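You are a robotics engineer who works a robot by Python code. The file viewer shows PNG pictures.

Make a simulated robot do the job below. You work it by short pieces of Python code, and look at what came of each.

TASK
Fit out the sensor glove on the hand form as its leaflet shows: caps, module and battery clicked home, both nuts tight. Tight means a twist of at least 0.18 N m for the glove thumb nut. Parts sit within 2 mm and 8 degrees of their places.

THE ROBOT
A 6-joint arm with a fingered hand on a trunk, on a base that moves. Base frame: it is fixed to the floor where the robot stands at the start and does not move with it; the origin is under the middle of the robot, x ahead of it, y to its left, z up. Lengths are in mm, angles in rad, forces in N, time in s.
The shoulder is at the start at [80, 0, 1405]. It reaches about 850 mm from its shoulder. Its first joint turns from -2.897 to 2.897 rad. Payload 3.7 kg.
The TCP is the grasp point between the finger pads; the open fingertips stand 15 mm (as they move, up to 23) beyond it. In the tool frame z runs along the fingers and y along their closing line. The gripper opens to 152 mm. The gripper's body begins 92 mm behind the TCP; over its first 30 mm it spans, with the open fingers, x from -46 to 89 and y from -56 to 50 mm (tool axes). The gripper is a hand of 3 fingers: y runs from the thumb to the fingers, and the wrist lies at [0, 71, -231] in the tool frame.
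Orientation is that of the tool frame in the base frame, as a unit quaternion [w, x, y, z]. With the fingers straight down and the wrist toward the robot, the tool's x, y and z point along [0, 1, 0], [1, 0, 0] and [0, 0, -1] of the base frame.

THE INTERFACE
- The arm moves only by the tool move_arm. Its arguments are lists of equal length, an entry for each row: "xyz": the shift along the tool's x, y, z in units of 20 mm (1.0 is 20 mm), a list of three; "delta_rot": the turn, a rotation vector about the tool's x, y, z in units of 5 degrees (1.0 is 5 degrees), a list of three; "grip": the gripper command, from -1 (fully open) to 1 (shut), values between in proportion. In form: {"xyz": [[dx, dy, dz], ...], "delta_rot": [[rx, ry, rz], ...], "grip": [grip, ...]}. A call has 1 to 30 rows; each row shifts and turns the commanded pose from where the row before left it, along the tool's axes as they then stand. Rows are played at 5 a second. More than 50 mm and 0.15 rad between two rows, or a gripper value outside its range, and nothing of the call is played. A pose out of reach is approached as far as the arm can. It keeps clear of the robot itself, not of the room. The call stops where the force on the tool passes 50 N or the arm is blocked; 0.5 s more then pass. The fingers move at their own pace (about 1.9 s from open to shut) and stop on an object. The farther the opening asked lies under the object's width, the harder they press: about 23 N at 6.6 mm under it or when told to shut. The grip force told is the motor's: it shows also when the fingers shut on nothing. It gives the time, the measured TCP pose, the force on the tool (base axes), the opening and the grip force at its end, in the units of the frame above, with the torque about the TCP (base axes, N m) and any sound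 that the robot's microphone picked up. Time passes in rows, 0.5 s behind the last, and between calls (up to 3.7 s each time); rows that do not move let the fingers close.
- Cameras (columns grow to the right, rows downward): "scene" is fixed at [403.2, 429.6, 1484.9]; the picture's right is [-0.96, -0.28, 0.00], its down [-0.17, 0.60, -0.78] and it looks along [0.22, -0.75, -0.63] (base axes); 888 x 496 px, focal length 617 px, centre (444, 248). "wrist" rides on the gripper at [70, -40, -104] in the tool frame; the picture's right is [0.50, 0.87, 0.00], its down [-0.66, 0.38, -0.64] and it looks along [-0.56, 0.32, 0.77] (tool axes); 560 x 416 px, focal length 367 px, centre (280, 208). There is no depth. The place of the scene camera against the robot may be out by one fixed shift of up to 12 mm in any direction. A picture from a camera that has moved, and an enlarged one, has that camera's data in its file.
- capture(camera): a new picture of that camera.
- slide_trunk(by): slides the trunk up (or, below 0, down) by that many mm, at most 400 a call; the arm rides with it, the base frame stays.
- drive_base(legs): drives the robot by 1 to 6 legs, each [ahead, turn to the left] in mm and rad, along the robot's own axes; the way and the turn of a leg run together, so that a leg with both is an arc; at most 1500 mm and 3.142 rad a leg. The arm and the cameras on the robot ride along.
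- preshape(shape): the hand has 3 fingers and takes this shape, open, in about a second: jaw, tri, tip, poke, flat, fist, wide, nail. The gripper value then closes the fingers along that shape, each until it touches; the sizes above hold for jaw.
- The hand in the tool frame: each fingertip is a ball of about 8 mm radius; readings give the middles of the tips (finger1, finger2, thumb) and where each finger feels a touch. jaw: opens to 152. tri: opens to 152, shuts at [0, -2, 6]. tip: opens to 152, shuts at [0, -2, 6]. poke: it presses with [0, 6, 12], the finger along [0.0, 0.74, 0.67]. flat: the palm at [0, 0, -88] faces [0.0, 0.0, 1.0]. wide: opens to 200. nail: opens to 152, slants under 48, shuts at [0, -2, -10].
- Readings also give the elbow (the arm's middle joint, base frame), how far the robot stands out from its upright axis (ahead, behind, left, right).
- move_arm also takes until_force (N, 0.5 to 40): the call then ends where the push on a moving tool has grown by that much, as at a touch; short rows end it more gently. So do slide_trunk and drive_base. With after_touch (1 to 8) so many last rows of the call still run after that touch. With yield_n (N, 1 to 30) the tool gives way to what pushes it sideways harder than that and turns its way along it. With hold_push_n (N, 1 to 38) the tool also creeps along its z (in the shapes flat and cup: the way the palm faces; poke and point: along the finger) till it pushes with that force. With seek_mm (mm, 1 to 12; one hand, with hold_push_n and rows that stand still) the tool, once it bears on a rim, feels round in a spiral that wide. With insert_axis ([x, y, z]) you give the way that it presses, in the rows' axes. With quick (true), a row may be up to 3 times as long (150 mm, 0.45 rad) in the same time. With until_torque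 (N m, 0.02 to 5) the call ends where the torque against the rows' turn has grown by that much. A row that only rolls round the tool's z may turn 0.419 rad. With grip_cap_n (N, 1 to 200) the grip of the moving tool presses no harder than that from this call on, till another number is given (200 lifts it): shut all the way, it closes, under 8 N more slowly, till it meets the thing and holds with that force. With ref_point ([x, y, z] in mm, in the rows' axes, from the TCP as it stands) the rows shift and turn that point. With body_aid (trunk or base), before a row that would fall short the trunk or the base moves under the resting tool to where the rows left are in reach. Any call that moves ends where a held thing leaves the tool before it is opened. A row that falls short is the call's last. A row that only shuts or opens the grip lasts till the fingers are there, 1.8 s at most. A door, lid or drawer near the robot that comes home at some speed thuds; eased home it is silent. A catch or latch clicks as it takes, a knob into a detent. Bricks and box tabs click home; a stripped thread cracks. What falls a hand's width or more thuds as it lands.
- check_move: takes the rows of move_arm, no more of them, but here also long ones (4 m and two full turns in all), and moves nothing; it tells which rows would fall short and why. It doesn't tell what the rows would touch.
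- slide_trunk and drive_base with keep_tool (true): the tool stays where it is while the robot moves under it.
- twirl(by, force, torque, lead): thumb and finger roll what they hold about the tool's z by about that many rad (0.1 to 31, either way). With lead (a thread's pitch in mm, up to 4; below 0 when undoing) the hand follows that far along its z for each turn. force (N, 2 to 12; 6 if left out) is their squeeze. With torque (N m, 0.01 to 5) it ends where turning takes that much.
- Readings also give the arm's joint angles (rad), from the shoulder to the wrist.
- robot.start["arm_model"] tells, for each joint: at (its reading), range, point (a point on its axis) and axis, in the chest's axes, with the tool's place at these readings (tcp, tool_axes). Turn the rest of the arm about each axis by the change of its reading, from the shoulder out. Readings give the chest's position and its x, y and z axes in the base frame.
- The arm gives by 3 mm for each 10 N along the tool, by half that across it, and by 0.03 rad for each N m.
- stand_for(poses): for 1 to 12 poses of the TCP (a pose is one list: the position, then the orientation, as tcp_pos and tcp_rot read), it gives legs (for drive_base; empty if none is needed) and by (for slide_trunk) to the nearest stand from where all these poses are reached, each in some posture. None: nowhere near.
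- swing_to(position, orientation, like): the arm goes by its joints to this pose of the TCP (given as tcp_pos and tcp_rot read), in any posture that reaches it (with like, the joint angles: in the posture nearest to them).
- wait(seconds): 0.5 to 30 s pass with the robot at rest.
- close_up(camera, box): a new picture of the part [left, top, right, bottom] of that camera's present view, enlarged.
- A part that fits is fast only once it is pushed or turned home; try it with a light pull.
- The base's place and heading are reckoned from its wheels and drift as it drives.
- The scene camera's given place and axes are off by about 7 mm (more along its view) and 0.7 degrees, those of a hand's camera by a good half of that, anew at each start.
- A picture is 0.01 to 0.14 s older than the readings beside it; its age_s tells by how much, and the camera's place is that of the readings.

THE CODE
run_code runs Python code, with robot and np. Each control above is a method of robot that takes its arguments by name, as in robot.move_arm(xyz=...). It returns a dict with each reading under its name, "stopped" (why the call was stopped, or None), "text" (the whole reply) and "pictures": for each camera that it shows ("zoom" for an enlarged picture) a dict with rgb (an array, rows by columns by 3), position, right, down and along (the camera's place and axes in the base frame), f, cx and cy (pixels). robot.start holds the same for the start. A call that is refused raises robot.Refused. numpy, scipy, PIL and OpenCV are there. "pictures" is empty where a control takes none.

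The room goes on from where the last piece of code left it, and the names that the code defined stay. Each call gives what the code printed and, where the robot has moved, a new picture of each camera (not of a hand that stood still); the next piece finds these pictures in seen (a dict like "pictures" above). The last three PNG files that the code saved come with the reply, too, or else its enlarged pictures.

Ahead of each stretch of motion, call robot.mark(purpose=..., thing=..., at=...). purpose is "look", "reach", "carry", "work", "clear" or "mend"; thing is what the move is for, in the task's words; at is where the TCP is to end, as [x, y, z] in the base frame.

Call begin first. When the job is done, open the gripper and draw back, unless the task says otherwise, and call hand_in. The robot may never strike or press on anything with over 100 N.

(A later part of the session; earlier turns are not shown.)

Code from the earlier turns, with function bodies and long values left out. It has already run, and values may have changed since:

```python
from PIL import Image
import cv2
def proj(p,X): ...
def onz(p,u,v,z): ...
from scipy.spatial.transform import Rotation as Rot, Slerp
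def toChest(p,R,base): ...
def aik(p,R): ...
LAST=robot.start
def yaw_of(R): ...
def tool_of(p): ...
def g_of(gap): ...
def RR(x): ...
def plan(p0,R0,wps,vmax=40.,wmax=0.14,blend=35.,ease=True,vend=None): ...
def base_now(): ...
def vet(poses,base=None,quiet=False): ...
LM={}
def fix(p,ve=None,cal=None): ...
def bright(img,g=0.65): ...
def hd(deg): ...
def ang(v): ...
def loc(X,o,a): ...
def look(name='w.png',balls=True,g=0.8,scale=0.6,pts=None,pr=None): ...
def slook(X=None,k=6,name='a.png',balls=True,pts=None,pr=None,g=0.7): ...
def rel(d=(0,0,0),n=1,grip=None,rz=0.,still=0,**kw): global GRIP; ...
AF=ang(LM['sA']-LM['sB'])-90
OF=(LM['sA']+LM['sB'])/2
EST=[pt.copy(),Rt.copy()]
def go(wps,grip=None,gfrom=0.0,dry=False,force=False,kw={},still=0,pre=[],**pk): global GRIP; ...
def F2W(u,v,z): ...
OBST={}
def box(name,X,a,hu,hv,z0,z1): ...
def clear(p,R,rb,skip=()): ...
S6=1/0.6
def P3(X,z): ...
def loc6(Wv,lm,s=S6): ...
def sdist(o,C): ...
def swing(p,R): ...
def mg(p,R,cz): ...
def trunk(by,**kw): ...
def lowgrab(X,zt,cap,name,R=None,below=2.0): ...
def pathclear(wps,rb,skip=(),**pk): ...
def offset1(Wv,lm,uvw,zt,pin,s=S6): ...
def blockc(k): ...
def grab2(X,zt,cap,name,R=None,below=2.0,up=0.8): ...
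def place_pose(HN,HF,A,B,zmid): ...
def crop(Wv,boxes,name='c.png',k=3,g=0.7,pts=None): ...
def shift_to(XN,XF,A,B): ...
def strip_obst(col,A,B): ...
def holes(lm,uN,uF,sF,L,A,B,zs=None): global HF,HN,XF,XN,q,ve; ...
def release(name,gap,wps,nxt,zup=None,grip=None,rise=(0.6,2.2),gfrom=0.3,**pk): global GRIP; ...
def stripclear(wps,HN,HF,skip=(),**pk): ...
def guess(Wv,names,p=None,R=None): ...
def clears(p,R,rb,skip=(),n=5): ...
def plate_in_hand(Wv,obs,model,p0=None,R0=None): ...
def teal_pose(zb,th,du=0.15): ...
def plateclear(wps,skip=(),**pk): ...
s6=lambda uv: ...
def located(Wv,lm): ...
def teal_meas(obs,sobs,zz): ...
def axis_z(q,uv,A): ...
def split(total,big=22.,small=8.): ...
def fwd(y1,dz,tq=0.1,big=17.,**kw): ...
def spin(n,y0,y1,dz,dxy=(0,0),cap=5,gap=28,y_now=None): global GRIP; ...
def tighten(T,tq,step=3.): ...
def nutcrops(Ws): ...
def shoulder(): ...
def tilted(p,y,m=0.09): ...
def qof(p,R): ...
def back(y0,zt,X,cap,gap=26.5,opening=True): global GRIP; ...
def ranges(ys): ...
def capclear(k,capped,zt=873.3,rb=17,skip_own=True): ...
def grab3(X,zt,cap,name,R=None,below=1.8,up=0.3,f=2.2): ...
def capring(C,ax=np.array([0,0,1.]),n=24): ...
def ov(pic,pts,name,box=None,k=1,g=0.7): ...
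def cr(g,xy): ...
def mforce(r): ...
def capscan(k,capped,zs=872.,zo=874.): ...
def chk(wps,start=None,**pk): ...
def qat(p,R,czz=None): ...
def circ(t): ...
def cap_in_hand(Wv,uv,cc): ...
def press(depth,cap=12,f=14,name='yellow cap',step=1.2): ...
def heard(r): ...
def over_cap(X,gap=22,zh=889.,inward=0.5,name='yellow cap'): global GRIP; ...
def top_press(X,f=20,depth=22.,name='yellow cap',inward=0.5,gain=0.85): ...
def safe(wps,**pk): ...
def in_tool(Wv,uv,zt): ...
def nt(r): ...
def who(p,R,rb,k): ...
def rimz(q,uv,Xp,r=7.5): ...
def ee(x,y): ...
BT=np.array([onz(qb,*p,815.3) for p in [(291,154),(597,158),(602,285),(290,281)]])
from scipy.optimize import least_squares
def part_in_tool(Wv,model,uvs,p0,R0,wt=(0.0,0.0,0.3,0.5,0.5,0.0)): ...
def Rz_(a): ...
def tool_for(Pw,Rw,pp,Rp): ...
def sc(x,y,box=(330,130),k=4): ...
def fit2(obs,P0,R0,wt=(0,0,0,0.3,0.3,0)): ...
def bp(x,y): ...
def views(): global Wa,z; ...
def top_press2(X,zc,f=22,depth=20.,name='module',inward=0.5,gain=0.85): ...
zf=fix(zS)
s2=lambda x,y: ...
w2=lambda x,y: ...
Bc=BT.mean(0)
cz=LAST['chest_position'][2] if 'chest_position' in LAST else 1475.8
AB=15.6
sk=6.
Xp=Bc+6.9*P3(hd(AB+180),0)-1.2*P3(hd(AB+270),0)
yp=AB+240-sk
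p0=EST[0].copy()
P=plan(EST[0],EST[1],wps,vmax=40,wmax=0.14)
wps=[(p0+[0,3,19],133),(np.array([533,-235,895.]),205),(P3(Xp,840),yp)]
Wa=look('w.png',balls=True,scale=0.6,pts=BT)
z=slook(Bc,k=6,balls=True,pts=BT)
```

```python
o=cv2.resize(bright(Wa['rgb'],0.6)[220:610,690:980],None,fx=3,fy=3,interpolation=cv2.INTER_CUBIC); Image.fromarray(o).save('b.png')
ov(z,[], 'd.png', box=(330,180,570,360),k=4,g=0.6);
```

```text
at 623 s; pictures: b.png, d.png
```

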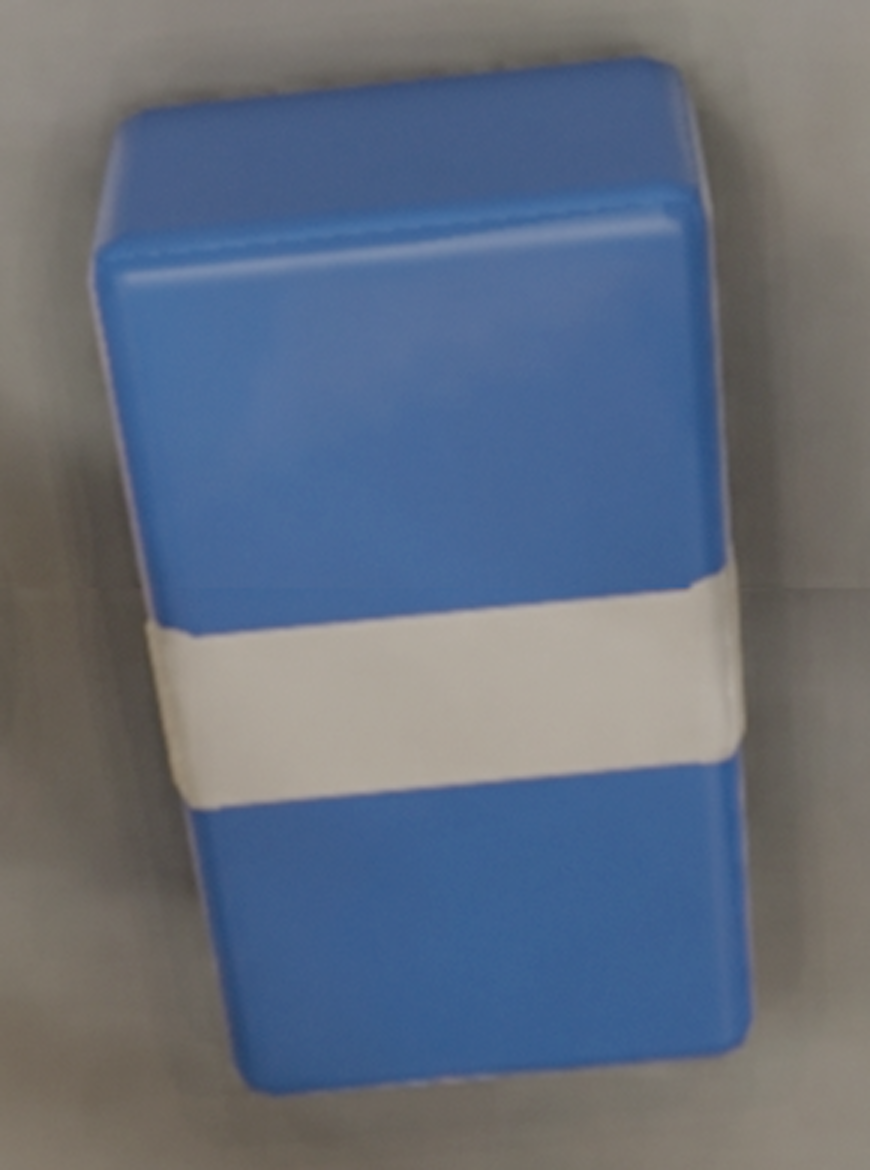

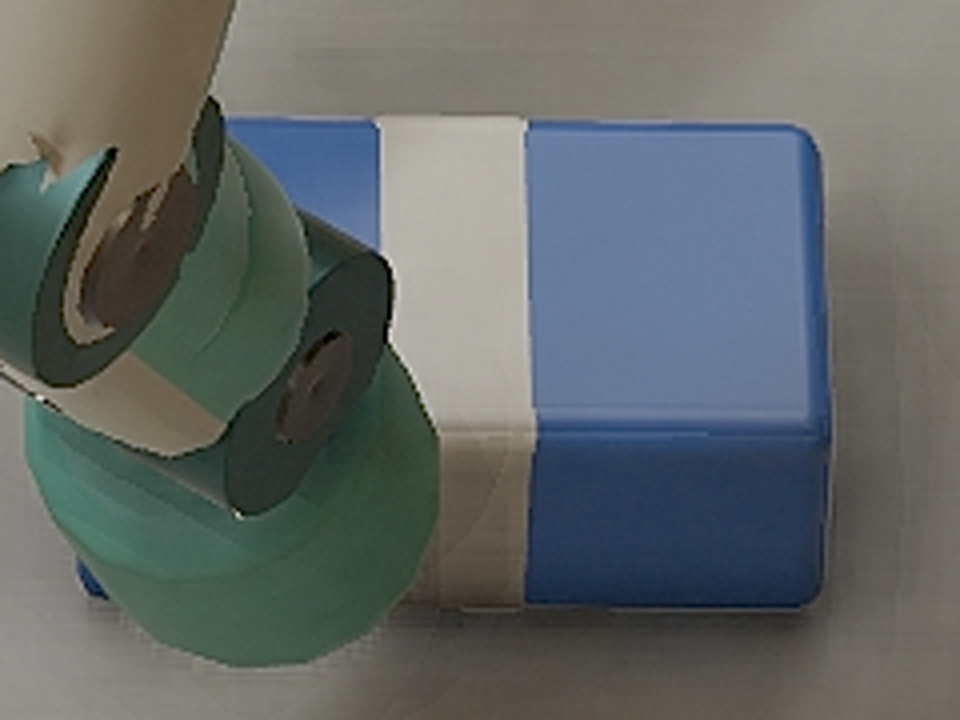

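```python
bb=lambda x,y: np.array([690+(x+0.5)/3,220+(y+0.5)/3])
BM=[(-22.0,12.2,15.4),(22.0,12.2,15.4),(22.0,-12.2,15.4),(-22.0,-12.2,15.4),(-22.1,12.2,0.6),(-22.1,-12.2,0.6)]
uvB=[bb(712,202),bb(753,1052),bb(241,1097),bb(90,262),bb(680,55),bb(122,112)]
t_,Rt0=tool_of(Wa)
RB0=Rot.from_euler('z',195.6,degrees=True).as_matrix()
pB_,RB_=part_in_tool(Wa,BM,[u/S6 for u in uvB],Rt0.T@(P3(Bc,799.8)-t_),Rt0.T@RB0,wt=(0,0,0.0,0.3,0.3,0))
print(pB_,RB_); print('battery in world via reading',t_+Rt0@pB_,ang((Rt0@RB_)[:,0]),(Rt0@RB_)[:,2])
print('via EST',EST[0]+EST[1]@pB_, EST[0],t_, np.degrees(Rt0[:2,2]), np.degrees(EST[1][:2,2]))
```

```text
res [-1.3  0.3 -1.3  1.   1.5  0.5  1.6  0.3  0.  -1.  -0.5 -1. ] dv [ 1.45  0.48 -1.15  1.29  1.72  0.35]
[ 8.34 -3.13 34.59] [[-0.81  0.59 -0.02]
 [ 0.59  0.81  0.03]
 [ 0.04  0.01 -1.  ]]
battery in world via reading [ 549.76 -153.69  800.97] -164.7246441458605 [-0.04 -0.01  1.  ]
via EST [ 550.17 -153.51  804.03] [ 541.2  -153.39  838.6 ] [ 540.7  -153.31  835.52] [ 0.24 -0.62] [ 0.1  -0.23]
at 623 s; pictures: none, as the robot has not moved
```

```python
zf=fix(z); qw=fix(Wa)
sd=lambda x,y: sc(x,y,(330,180),4)
def bm(L,Wd,H): return np.array([(-L,Wd,H-0.6),(L,Wd,H-0.6),(L,-Wd,H-0.6),(-L,-Wd,H-0.6),(-L,Wd,0.6),(-L,-Wd,0.6)])
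def f(v):
    Rb=Rot.from_euler('z',v[3],degrees=True).as_matrix(); M=bm(*v[4:7]); P=np.array([v[0],v[1],799.8])
    res=[(np.array(proj(fix(Wa,np.r_[0,0,v[2],v[9],v[10],0]*[1,1,1,np.pi/180,np.pi/180,1]),Rb@m+P))-u)*0.6 for m,u in zip(M,uvB)]
    for m,xy in [(M[1],(823,122)),(M[2],(833,425)),(np.array([v[4],-v[5],0.6]),(822,607)),(np.array([-v[4],-v[5],0.6]),(78,600))]:
        res.append(np.array(proj(zf,Rb@m+P))-sd(*xy)-v[7:9])
    return np.r_[np.concatenate(res),(v[2]-1.0)/1.0,v[7:9]/3,v[9:11]/0.4]
s=least_squares(f,[549.5,-153.5,1,195.5,22,12.4,16,0,0,0,0]); print(np.round(s.x,2),np.round(s.fun,1))
vB=s.x.copy()
```

```text
[ 548.04 -154.      1.86  195.35   22.03   12.59   16.87    3.03   -4.33   -0.      0.3 ] [-0.9 -0.7 -0.4  1.1  0.3  0.7  0.8 -0.5  0.5 -0.2 -0.6 -0.2 -1.  -1.3 -0.1  1.7 -0.3  0.2  1.8 -1.   0.9  1.  -1.4 -0.   0.8]
at 623 s; pictures: none, as the robot has not moved
```

```python
BM=bm(22.05,12.55,16.7)
EST[0]=np.array([540.7,-153.3,837.2])
Xb=np.array([548.04,-154.0,0])+6.4*P3(hd(195.35),0)-1.3*P3(hd(285.35),0)
wps=[(P3(Xb,831),yp),(P3(Xb,819.6),yp)]
assert safe(wps)
r=go(wps,vmax=7,blend=2,kw=dict(until_force=3))
Wa=look('w.png',balls=True,scale=0.6)
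z=slook(Bc,k=6,balls=True)
o=cv2.resize(bright(Wa['rgb'],0.6)[220:720,660:1000],None,fx=2.5,fy=2.5,interpolation=cv2.INTER_CUBIC); Image.fromarray(o).save('b.png')
```

```text
rows 4 min margin 0.18 at 0 max jump 0.04 q_end [ 0.84 -0.14  0.    1.52  0.58 -1.79  0.98]
t 624.6 p [540.9, -153.6, 818.9] yaw -110.5 F [-1.1, 0.0, -0.2] M [0.0, 0.03, 0.0] gap 45.6 ff 0.1 tips [[26.6, 14.5, 5.5], [-27.6, 15.4, 6.0], [-0.2, -31.2, 5.8]]
   read-est [ 0.14  1.24 -1.14] [-0.6  -0.27 -0.13]
at 625 s; pictures: scene, wrist, w.png, a.png, b.png
```

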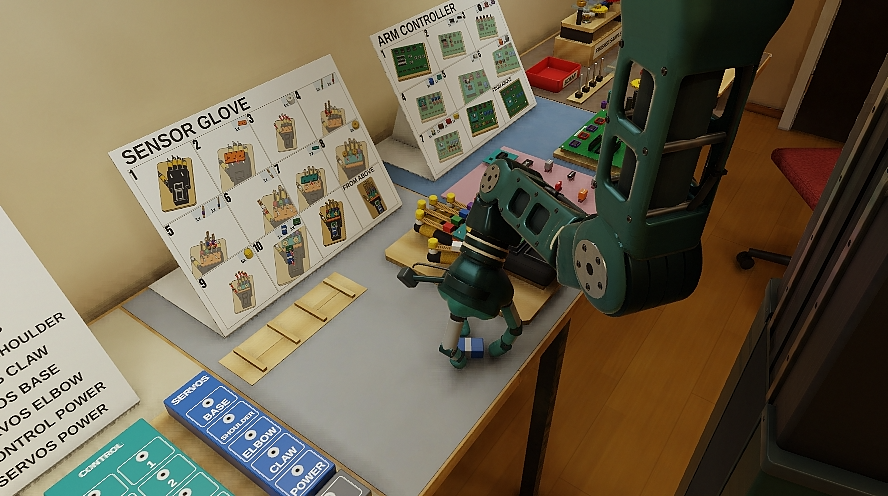

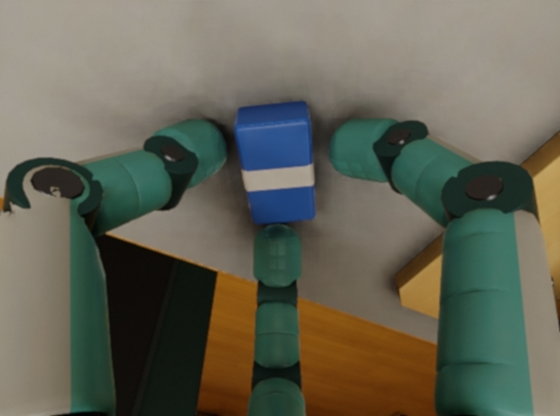

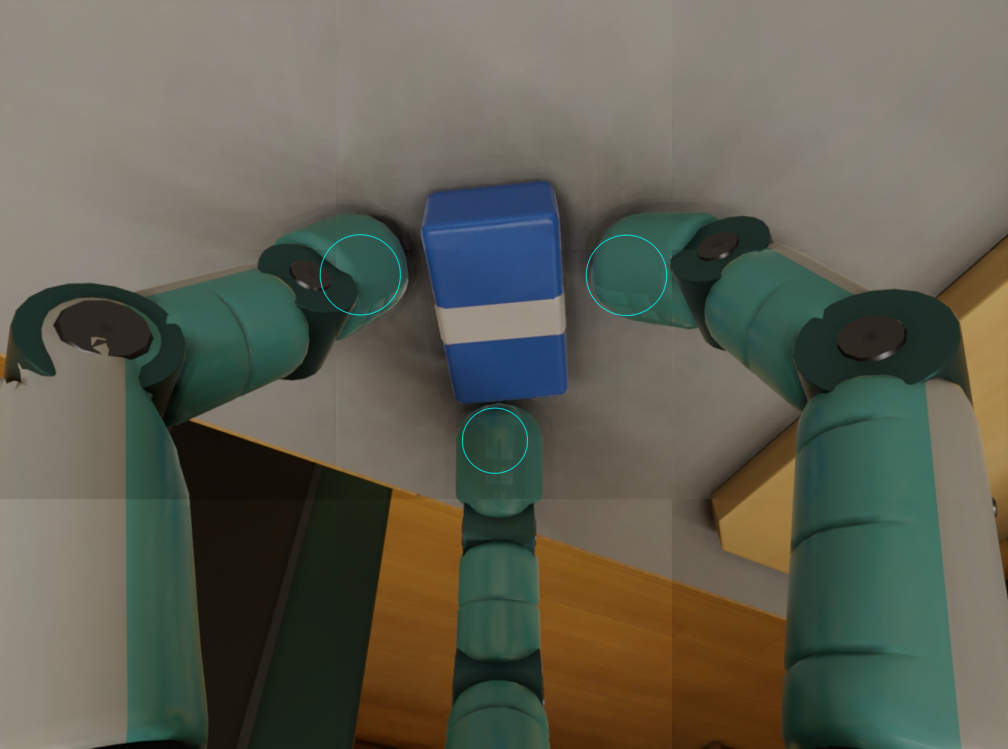

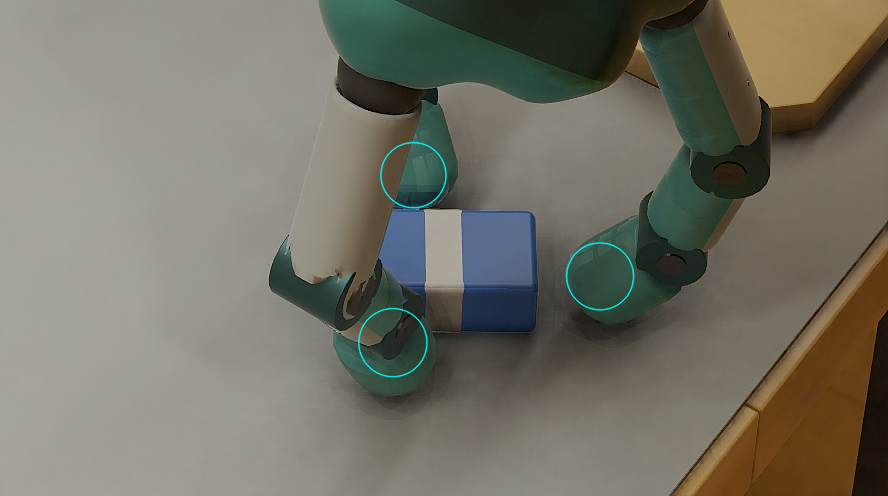

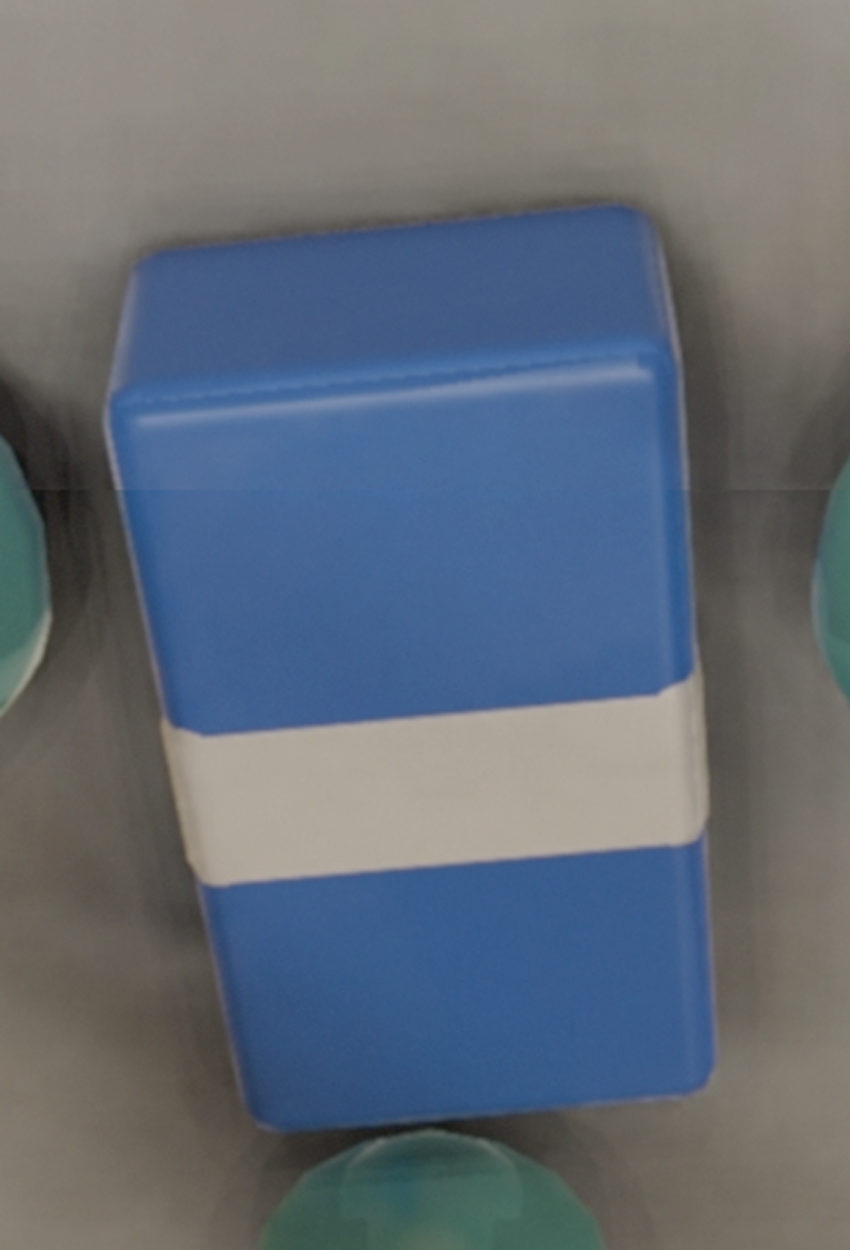

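```python
b2=lambda x,y: np.array([660+(x+0.5)/2.5,220+(y+0.5)/2.5])
uvB=[b2(682,352),b2(716,1094),b2(250,1136),b2(103,405),b2(652,203),b2(135,255)]
t_,Rt0=tool_of(Wa)
pB_,RB_=part_in_tool(Wa,BM,[u/S6 for u in uvB],np.array([8,-3,19.]),RB_,wt=(0,0,0.0,0.3,0.3,0))
print(pB_,RB_); print('tool in battery frame',-RB_.T@pB_); print((np.array(LAST['fingertips'])-pB_)@RB_)
```

```text
res [-0.9 -0.  -0.5  0.8  0.5 -0.1  1.2  0.5  0.1 -0.6 -0.5 -0.7] dv [-1.55  0.32 -0.5  -0.66 -1.22 -0.04]
[ 6.45 -2.68 18.5 ] [[-0.81  0.59 -0.  ]
 [ 0.59  0.81  0.02]
 [ 0.01  0.02 -1.  ]]
tool in battery frame [ 6.57 -1.89 18.55]
[[ -6.42  25.54  13.31]
 [ 38.03  -5.5   12.89]
 [-11.49 -27.19  12.14]]
at 625 s; pictures: none, as the robot has not moved
```

```python
r=rel(grip=1,still=1,grip_cap_n=8)
Wa=look('w.png',balls=True,scale=0.6)
z=slook(Bc,k=6,balls=True)
o=cv2.resize(bright(Wa['rgb'],0.6)[220:720,660:1000],None,fx=2.5,fy=2.5,interpolation=cv2.INTER_CUBIC); Image.fromarray(o).save('b.png')
```

```text
t 626.2 p [540.7, -153.4, 818.9] yaw -110.5 F [-0.3, -0.1, 0.6] M [0.0, 0.03, 0.0] gap 28.8 ff 7.6 tips [[19.9, 10.5, 5.6], [-18.7, 10.3, 5.4], [-0.2, -21.2, 6.2]]
   > mean force: [-0.06, 0.1, -0.04]
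   > touch: [[16.4, 6.6, 5.5], [-13.3, 6.4, 5.1], [3.6, -15.8, 5.9]]
at 626 s; pictures: scene, wrist, w.png, a.png, b.png
```

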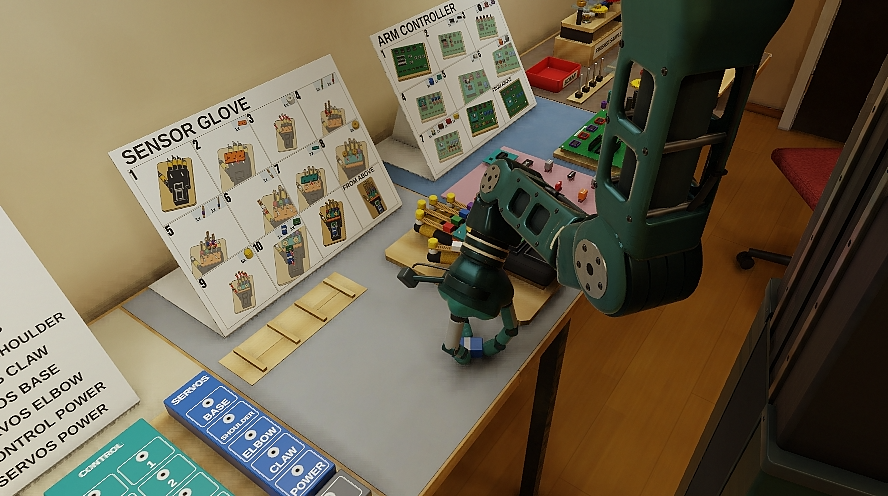

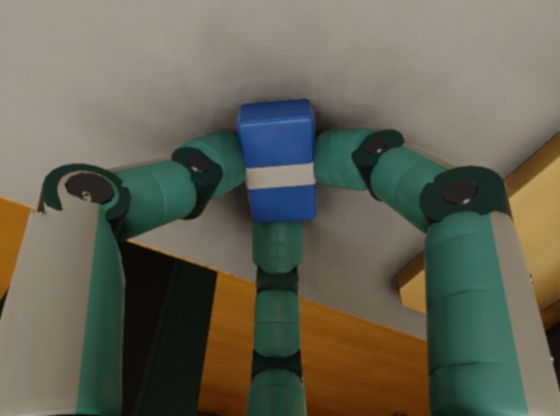

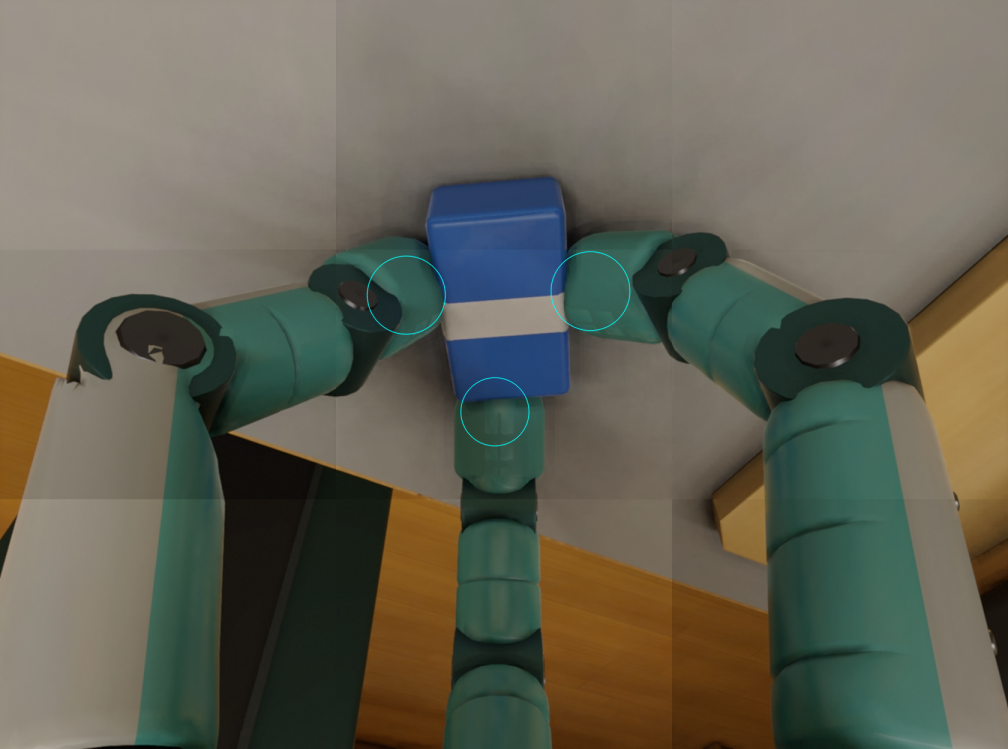

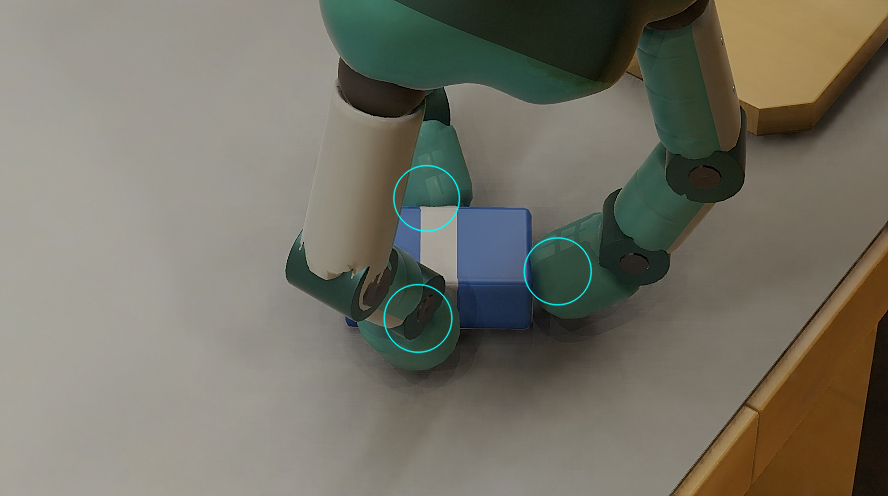

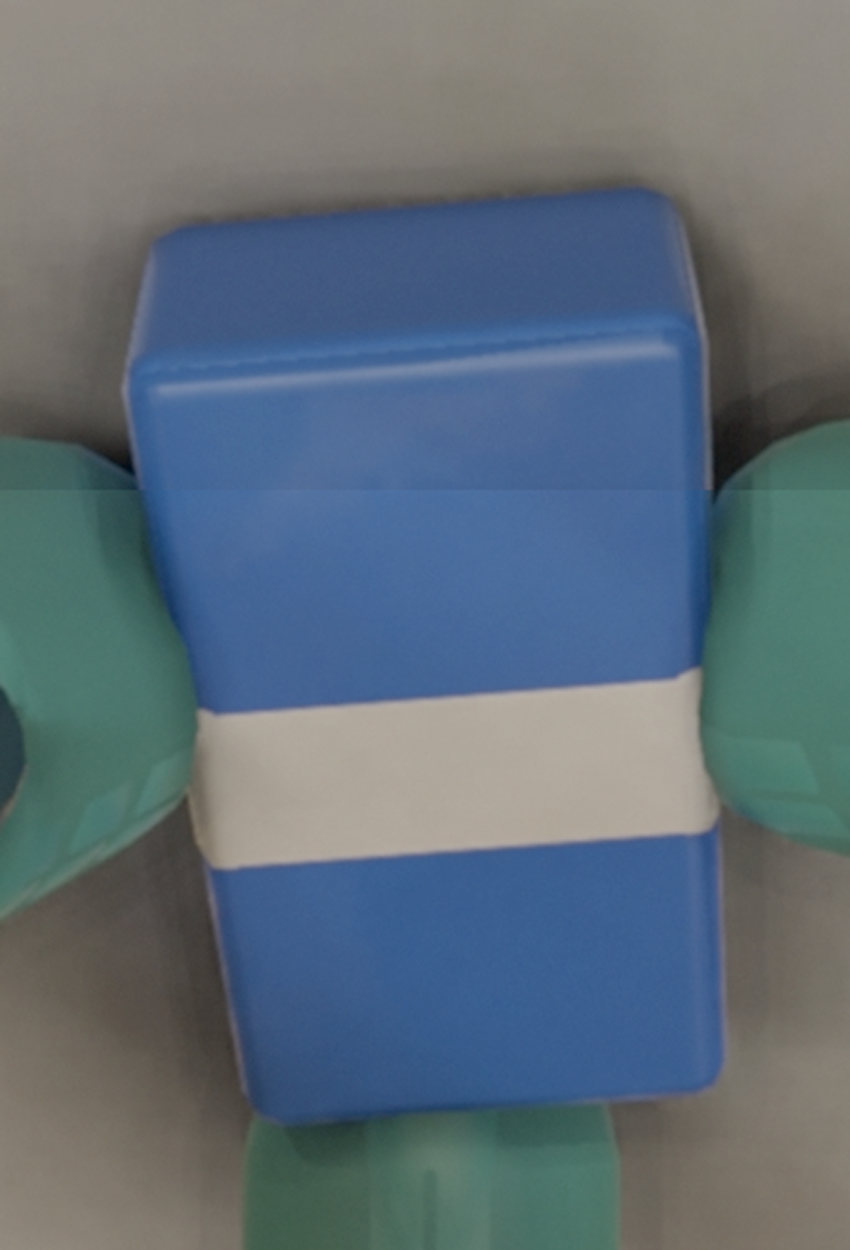

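```python
uvB=[b2(709,326),b2(726,1091),b2(250,1128),b2(122,372),b2(680,184),b2(157,230)]
pB_,RB_=part_in_tool(Wa,BM,[u/S6 for u in uvB],pB_,RB_,wt=(0,0,0.0,0.3,0.3,0))
print(pB_,RB_); print('tool in battery frame',-RB_.T@pB_)
RW=Rot.from_euler('z',AF+180,degrees=True).as_matrix()
S2=F2W(-114.4,0.32,0)
Tp,TR=tool_for(P3(S2,867.5),RW,pB_,RB_); print(Tp,yaw_of(TR),np.degrees(TR[:2,2]))
EST[0]=np.array([540.9,-153.8,818.7]); p0=EST[0].copy()
ys=yaw_of(TR)%360
wps=[(p0+[0,0,26],yp),(np.array([505,-225,884.]),232),(P3(Tp,887),ys)]
OBST.pop('batt',None)
print(safe(wps),pathclear(wps,24))
P=plan(EST[0],EST[1],wps,vmax=26,wmax=0.1); vet(P)
for p,R in P:
    C=(np.array([(x,y,0) for x in (-22,0,22) for y in (-12.5,12.5)])@RB_.T+pB_)@R.T+p
    d={k:float(sdist(o,C).min()) for k,o in OBST.items()}; k=min(d,key=d.get)
    print(np.round(p),round(yaw_of(R)),clear(p,R,24),(round(d[k],1),k),mg(p,R,cz))
```

```text
res [-0.8  0.3 -0.6  1.2  1.1 -0.2  1.3  0.2 -0.3 -0.3 -0.8 -1.1] dv [ 1.49  0.04 -0.87 -0.89 -0.79  0.97]
[ 7.94 -2.65 17.63] [[-0.82  0.57  0.01]
 [ 0.57  0.82  0.  ]
 [-0.01  0.01 -1.  ]]
tool in battery frame [ 8.16 -2.56 17.54]
[ 467.41 -328.42  885.04] -144.08868319912872 [ 0.22 -0.72]
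True (11.8, 'sock2', 46)
rows 11 min margin 0.02 at 6 max jump 0.09 q_end [ 1.36  0.14  0.    1.47  0.63 -1.93  1.17]
[ 541. -154.  828.] -110 (59.7, 'board') (66.2, 'board') 0.2
[ 539. -158.  845.] -111 (62.4, 'board') (64.3, 'board') 0.14
[ 530. -176.  857.] -116 (49.7, 'board') (50.7, 'board') 0.1
[ 520. -196.  868.] -121 (45.4, 'board') (44.6, 'board') 0.06
[ 510. -216.  877.] -126 (48.3, 'palm') (49.0, 'board') 0.04
[ 501. -238.  883.] -130 (36.5, 'palm') (47.6, 'palm') 0.02
[ 492. -261.  885.] -134 (24.3, 'cuff') (27.5, 'palm') 0.02
[ 484. -284.  886.] -137 (13.1, 'sock2') (16.8, 'cuff') 0.03
[ 475. -307.  886.] -141 (12.3, 'sock2') (9.8, 'sock2') 0.05
[ 470. -322.  887.] -143 (12.7, 'sock2') (10.3, 'sock2') 0.07
[ 467. -328.  887.] -144 (13.4, 'sock2') (10.5, 'sock2') 0.07
at 626 s; pictures: scene, wrist
```

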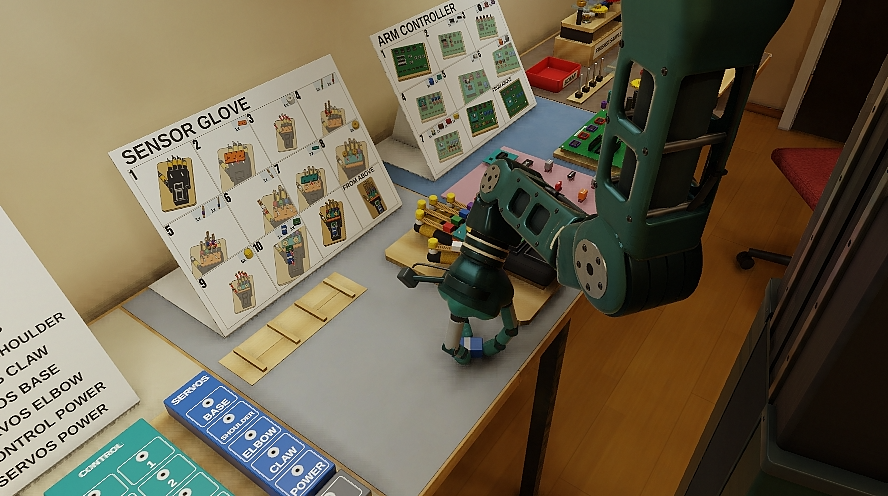

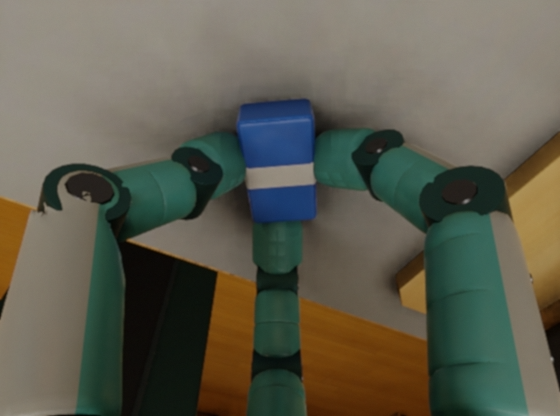

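```python
wps=[(p0+[0,0,22],yp-2),(np.array([503,-228,880.]),221),(P3(Tp,885.5),ys)]
P=plan(EST[0],EST[1],wps,vmax=22,wmax=0.1); vet(P)
assert safe(wps)
robot.mark(purpose='carry',thing='battery',at=[float(Tp[0]),float(Tp[1]),873.5])
r=go(wps,vmax=22,wmax=0.1)
Wa=look('w.png',balls=False,scale=0.6)
z=slook(F2W(-105,0,860),k=6,balls=False)
o=cv2.resize(bright(Wa['rgb'],0.5)[220:720,660:1000],None,fx=2.5,fy=2.5,interpolation=cv2.INTER_CUBIC); Image.fromarray(o).save('b.png')
```

```text
rows 13 min margin 0.08 at 10 max jump 0.07 q_end [ 1.36  0.14  0.    1.47  0.63 -1.93  1.17]
rows 13 min margin 0.08 at 10 max jump 0.07 q_end [ 1.36  0.14  0.    1.47  0.63 -1.93  1.17]
t 629.3 p [467.9, -329.2, 886.2] yaw -143.9 F [0.6, -0.1, -0.8] M [0.02, -0.01, 0.04] gap 28.5 ff 7.6 tips [[19.9, 10.5, 5.6], [-18.7, 10.3, 5.4], [-0.2, -21.2, 6.2]]
   > touch: [[15.8, 6.4, 5.9], [-12.7, 7.4, 5.0], [3.0, -16.4, 6.2]]
   read-est [ 0.89 -0.26  1.03] [-0.16  0.17  0.17]
at 629 s; pictures: scene, wrist, w.png, a.png, b.png
```

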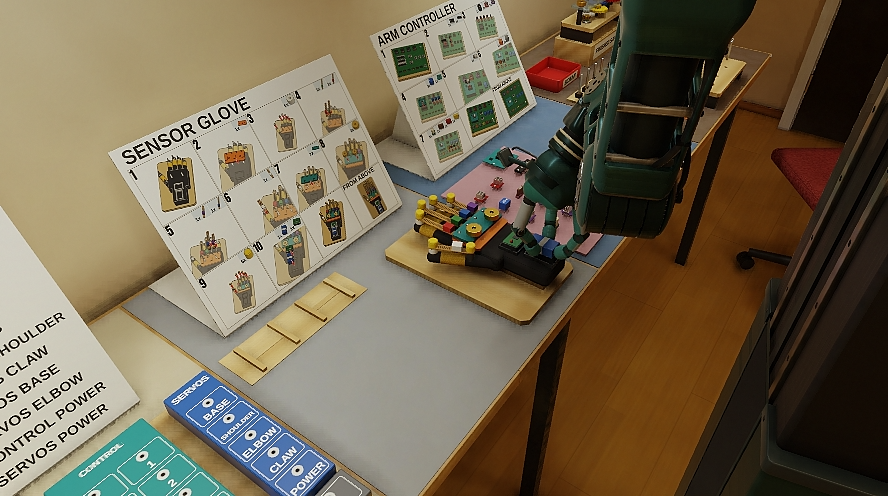

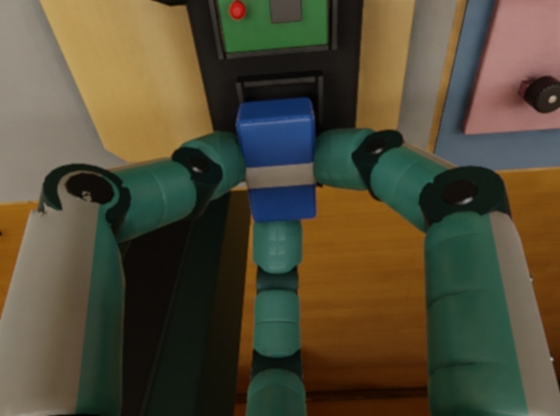

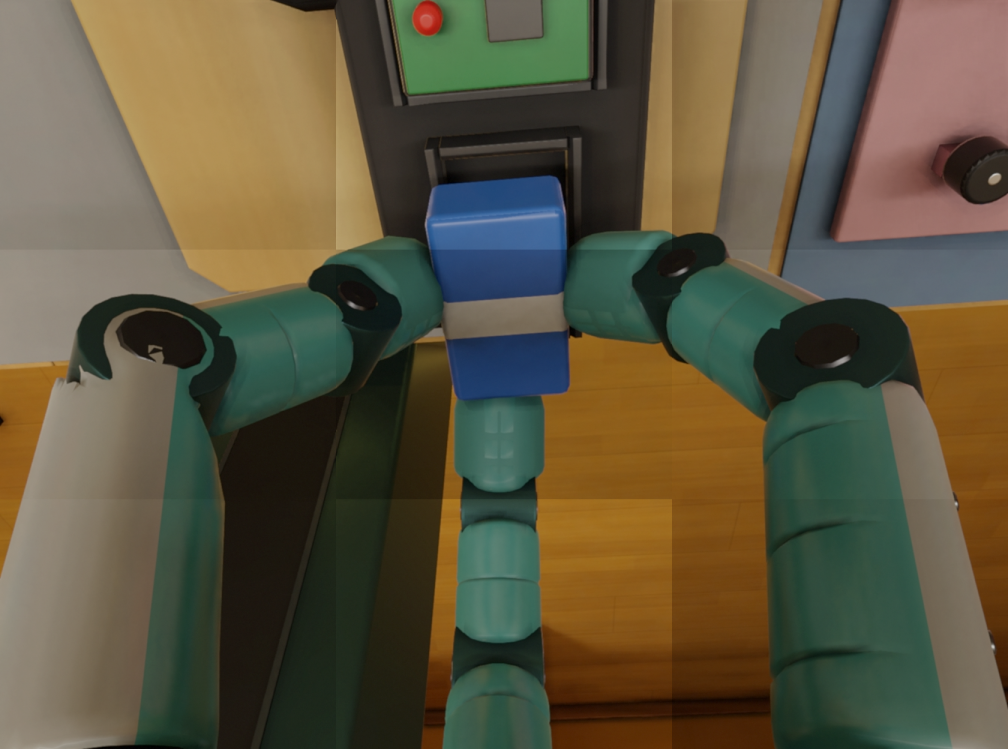

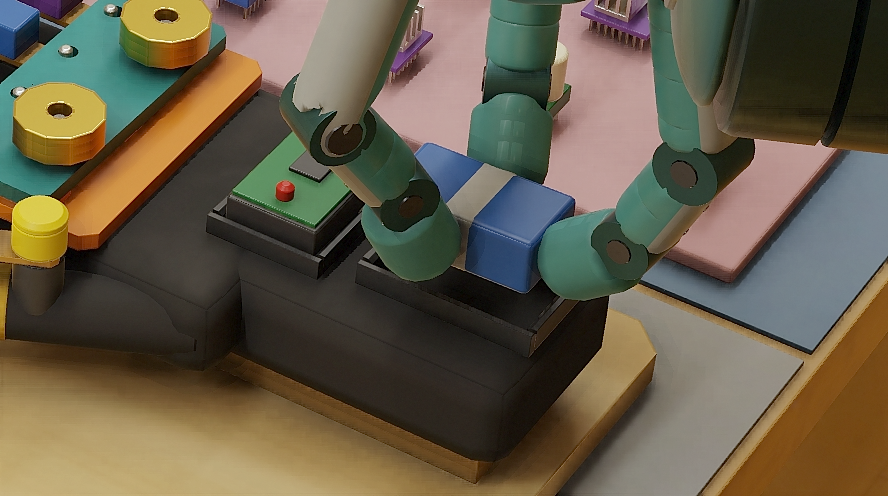

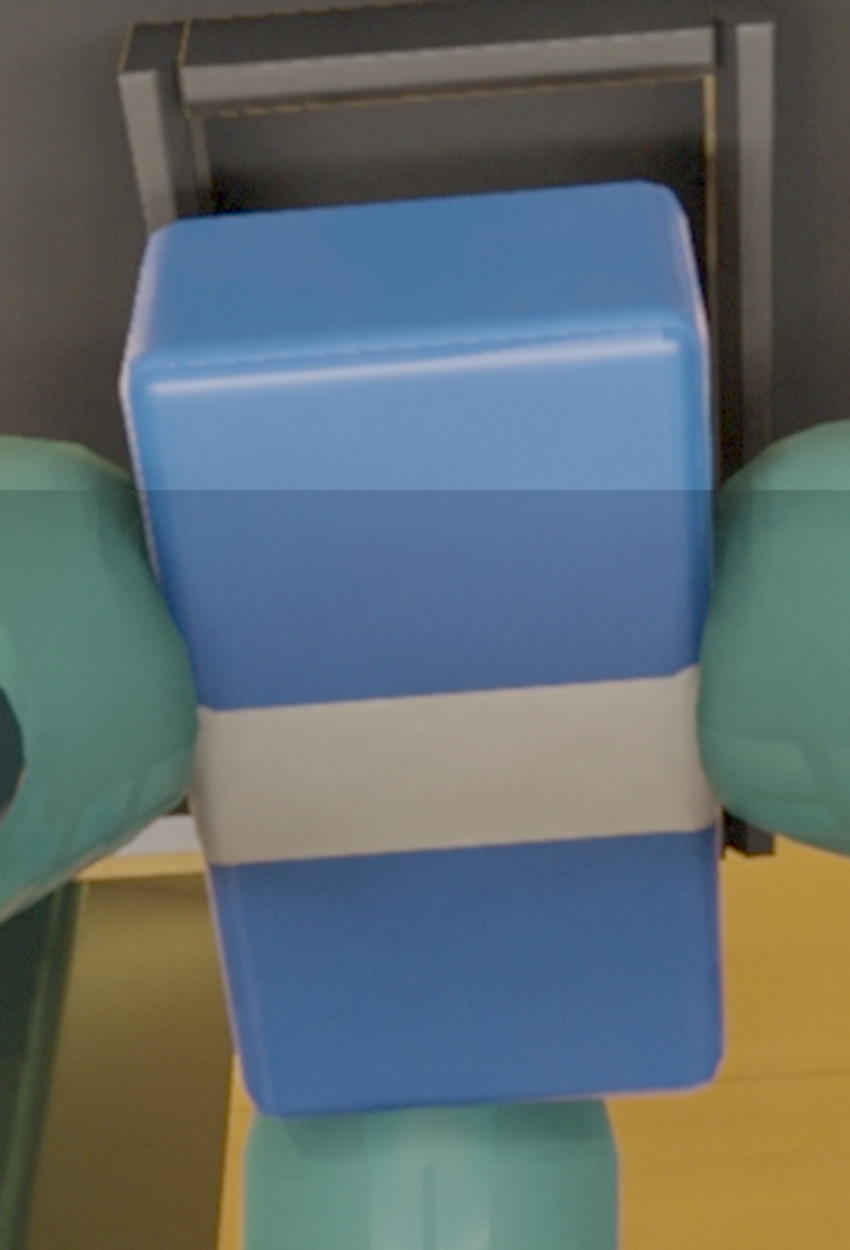

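```python
g=guess(Wa,['K3','K4','J2','J1','J4']); print(g)
crop(Wa,list(g.values()),g=0.45)
ov(z,[], 'd.png', box=(340,120,620,370),k=4,g=0.45)
ov(z,[], 'e.png', box=(190,160,400,300),k=4,g=0.45);
```

```text
{'K3': (387, 106), 'K4': (601, 90), 'J2': (417, 150), 'J1': (576, 138), 'J4': (578, 339)}
at 629 s; pictures: c.png, d.png, e.png
```

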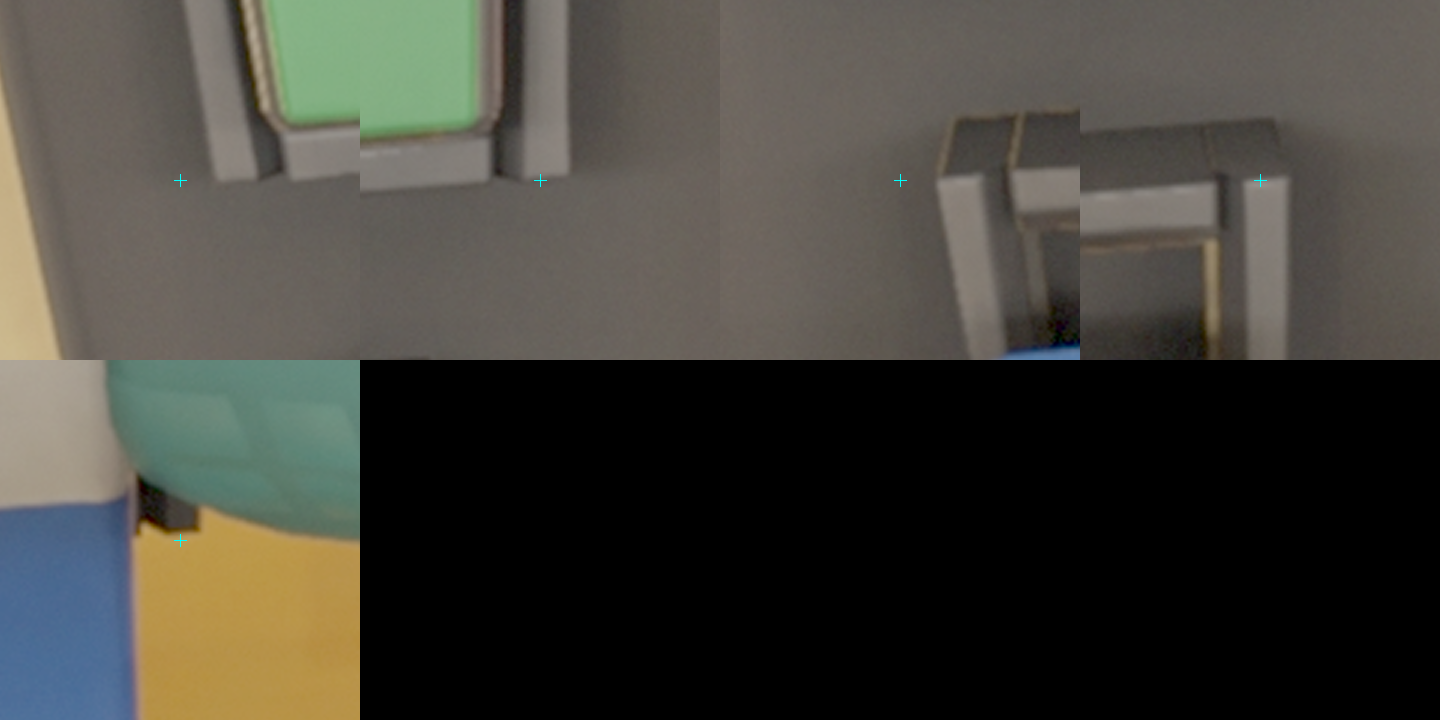

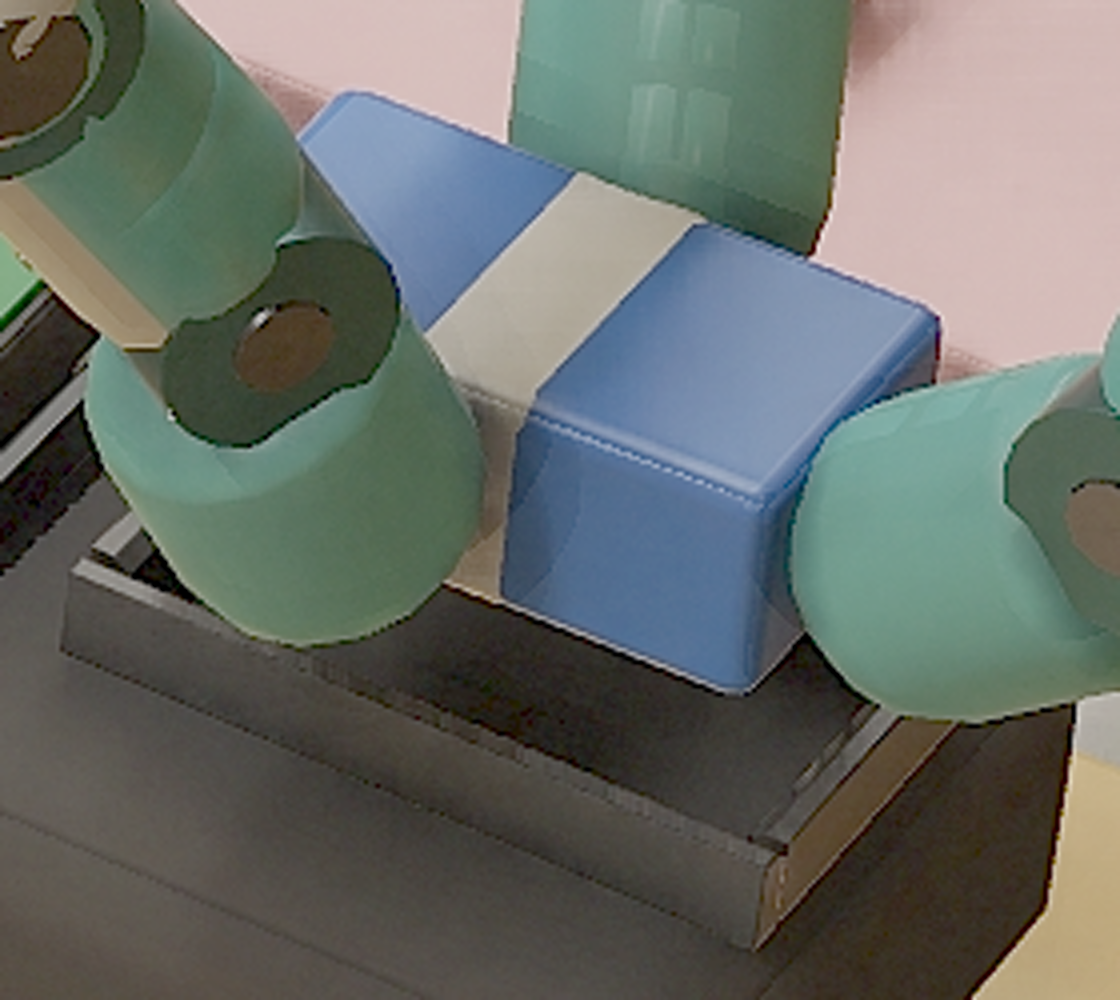

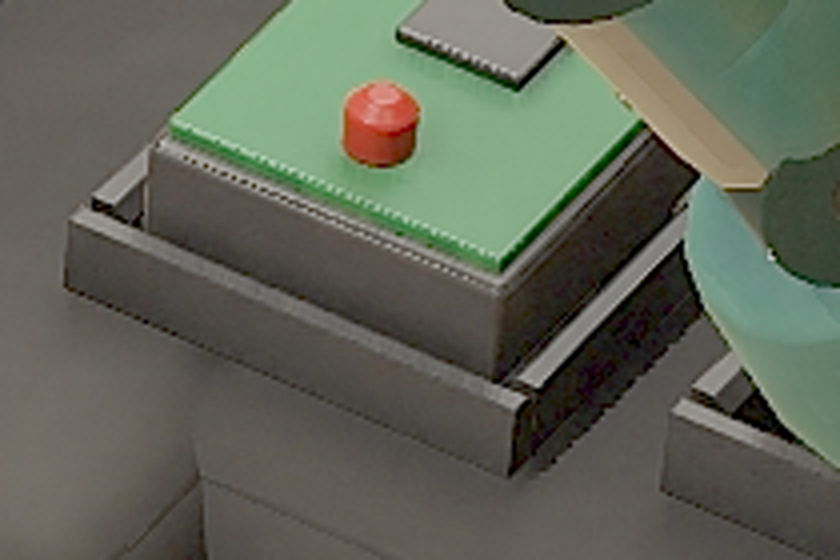

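```python
lm=cr(g,[(215,181),(570,175),(938,178),(1289,177),(199,531)])
ve=loc6(Wa,lm); q=fix(Wa,ve); zf=fix(z)
sD=lambda x,y: sc(x,y,(340,120),4)
o3=-np.mean([sD(70,574)-np.array(proj(zf,LM['J2'])),sD(765,868)-np.array(proj(zf,LM['J3']))],0); print(o3,sD(70,574)-np.array(proj(zf,LM['J2'])),sD(765,868)-np.array(proj(zf,LM['J3'])))
uvB=[b2(708,323),b2(725,1088),b2(250,1122),b2(119,370),b2(679,178),b2(152,224)]
obs=[(q,m,u,0.6) for m,u in zip(BM,uvB)]+[(zf,BM[0],sD(350,86)+o3,0.8),(zf,BM[1],sD(944,314)+o3,0.8),(zf,BM[2],sD(760,500)+o3,0.8),(zf,(22.05,-12.55,0.6),sD(742,698)+o3,0.8)]
Pb,Rb=fit2(obs,EST[0]+EST[1]@pB_,EST[1]@RB_)
print(loc(Pb,OF,AF),(ang(Rb[:,0])-AF)%360,np.degrees(Rb[:2,2]))
for sx in(-1,1):
    for sy in (-1,1): print(loc(Pb+Rb@[22.05*sx,12.55*sy,0],OF,AF))
pB_=EST[1].T@(Pb-EST[0]); RB_=EST[1].T@Rb; print(pB_)
```

```text
locate worst px 1.3
tool [ 468.65 -327.37  887.1 ] yaw -143.96 [-0.24 -0.16] | est was [-0.88 -1.15 -1.19] -144.02 [-0.07 -0.06]
[ 0.74 -1.7 ] [-0.43  2.14] [-1.05  1.27]
res [-1.3 -0.5 -1.5  0.1  0.4 -0.1  2.1 -0.7 -1.4  0.3 -0.2 -0.5  0.1 -2.   1.2 -0.5  1.7  1.   0.  -0.6] dv [-0.1   0.31 -0.77  0.52  0.11 -0.15]
[-113.94    2.13  868.69] 179.9483851925201 [ 0.48 -1.12]
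[-91.88  14.66 868.57]
[-91.91 -10.44 868.17]
[-135.97   14.7   869.2 ]
[-136.    -10.4   868.81]
[ 7.62 -2.75 18.4 ]
at 629 s; pictures: none, as the robot has not moved
```

```python
d=F2W(-0.45,-1.8,0)-F2W(0,0,0)
p=EST[0]+d; R=EST[1]
wps=[(P3(p,882.0),R),(P3(p,873.0),R)]
assert safe(wps)
r=go(wps,vmax=3.0,ease=False,blend=0.3,kw=dict(until_force=3.5))
print(heard(r),EST[0])
def views2():
    global Wa,z,g
    Wa=look('w.png',balls=False,scale=0.6)
    z=slook(F2W(-105,0,860),k=6,balls=False)
    o=cv2.resize(bright(Wa['rgb'],0.5)[220:720,660:1000],None,fx=2.5,fy=2.5,interpolation=cv2.INTER_CUBIC); Image.fromarray(o).save('b.png')
    ov(z,[], 'd.png', box=(340,120,620,370),k=4,g=0.45)
    g=guess(Wa,['K3','K4','J2','J1','J4']); print(g)
    crop(Wa,list(g.values()),g=0.45)
views2()
```

```text
rows 5 min margin 0.08 at 0 max jump 0.01 q_end [ 1.36  0.14  0.    1.41  0.62 -1.89  1.14]
t 630.9 p [466.8, -329.8, 874.8] yaw -143.9 F [-0.8, 0.1, 0.4] M [0.01, -0.04, -0.01] gap 28.5 ff 7.4 tips [[19.9, 10.5, 5.6], [-18.7, 10.3, 5.4], [0.8, -21.1, 5.3]]
   > touch: [[16.2, 6.8, 4.2], [-13.4, 7.1, 4.4], [3.0, -16.1, 6.2]]
   > stopped in row 5: the force on the tool changed by as much as was asked; the commanded pose now lies on the row's line, as far along as the tool got
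   read-est [-0.5  -1.01  0.  ] [-0.13 -0.05  0.1 ]
[] [ 467.59 -329.02  875.01]
{'K3': (376, 125), 'K4': (605, 108), 'J2': (408, 172), 'J1': (578, 159), 'J4': (579, 366)}
at 631 s; pictures: scene, wrist, b.png, d.png, c.png
```

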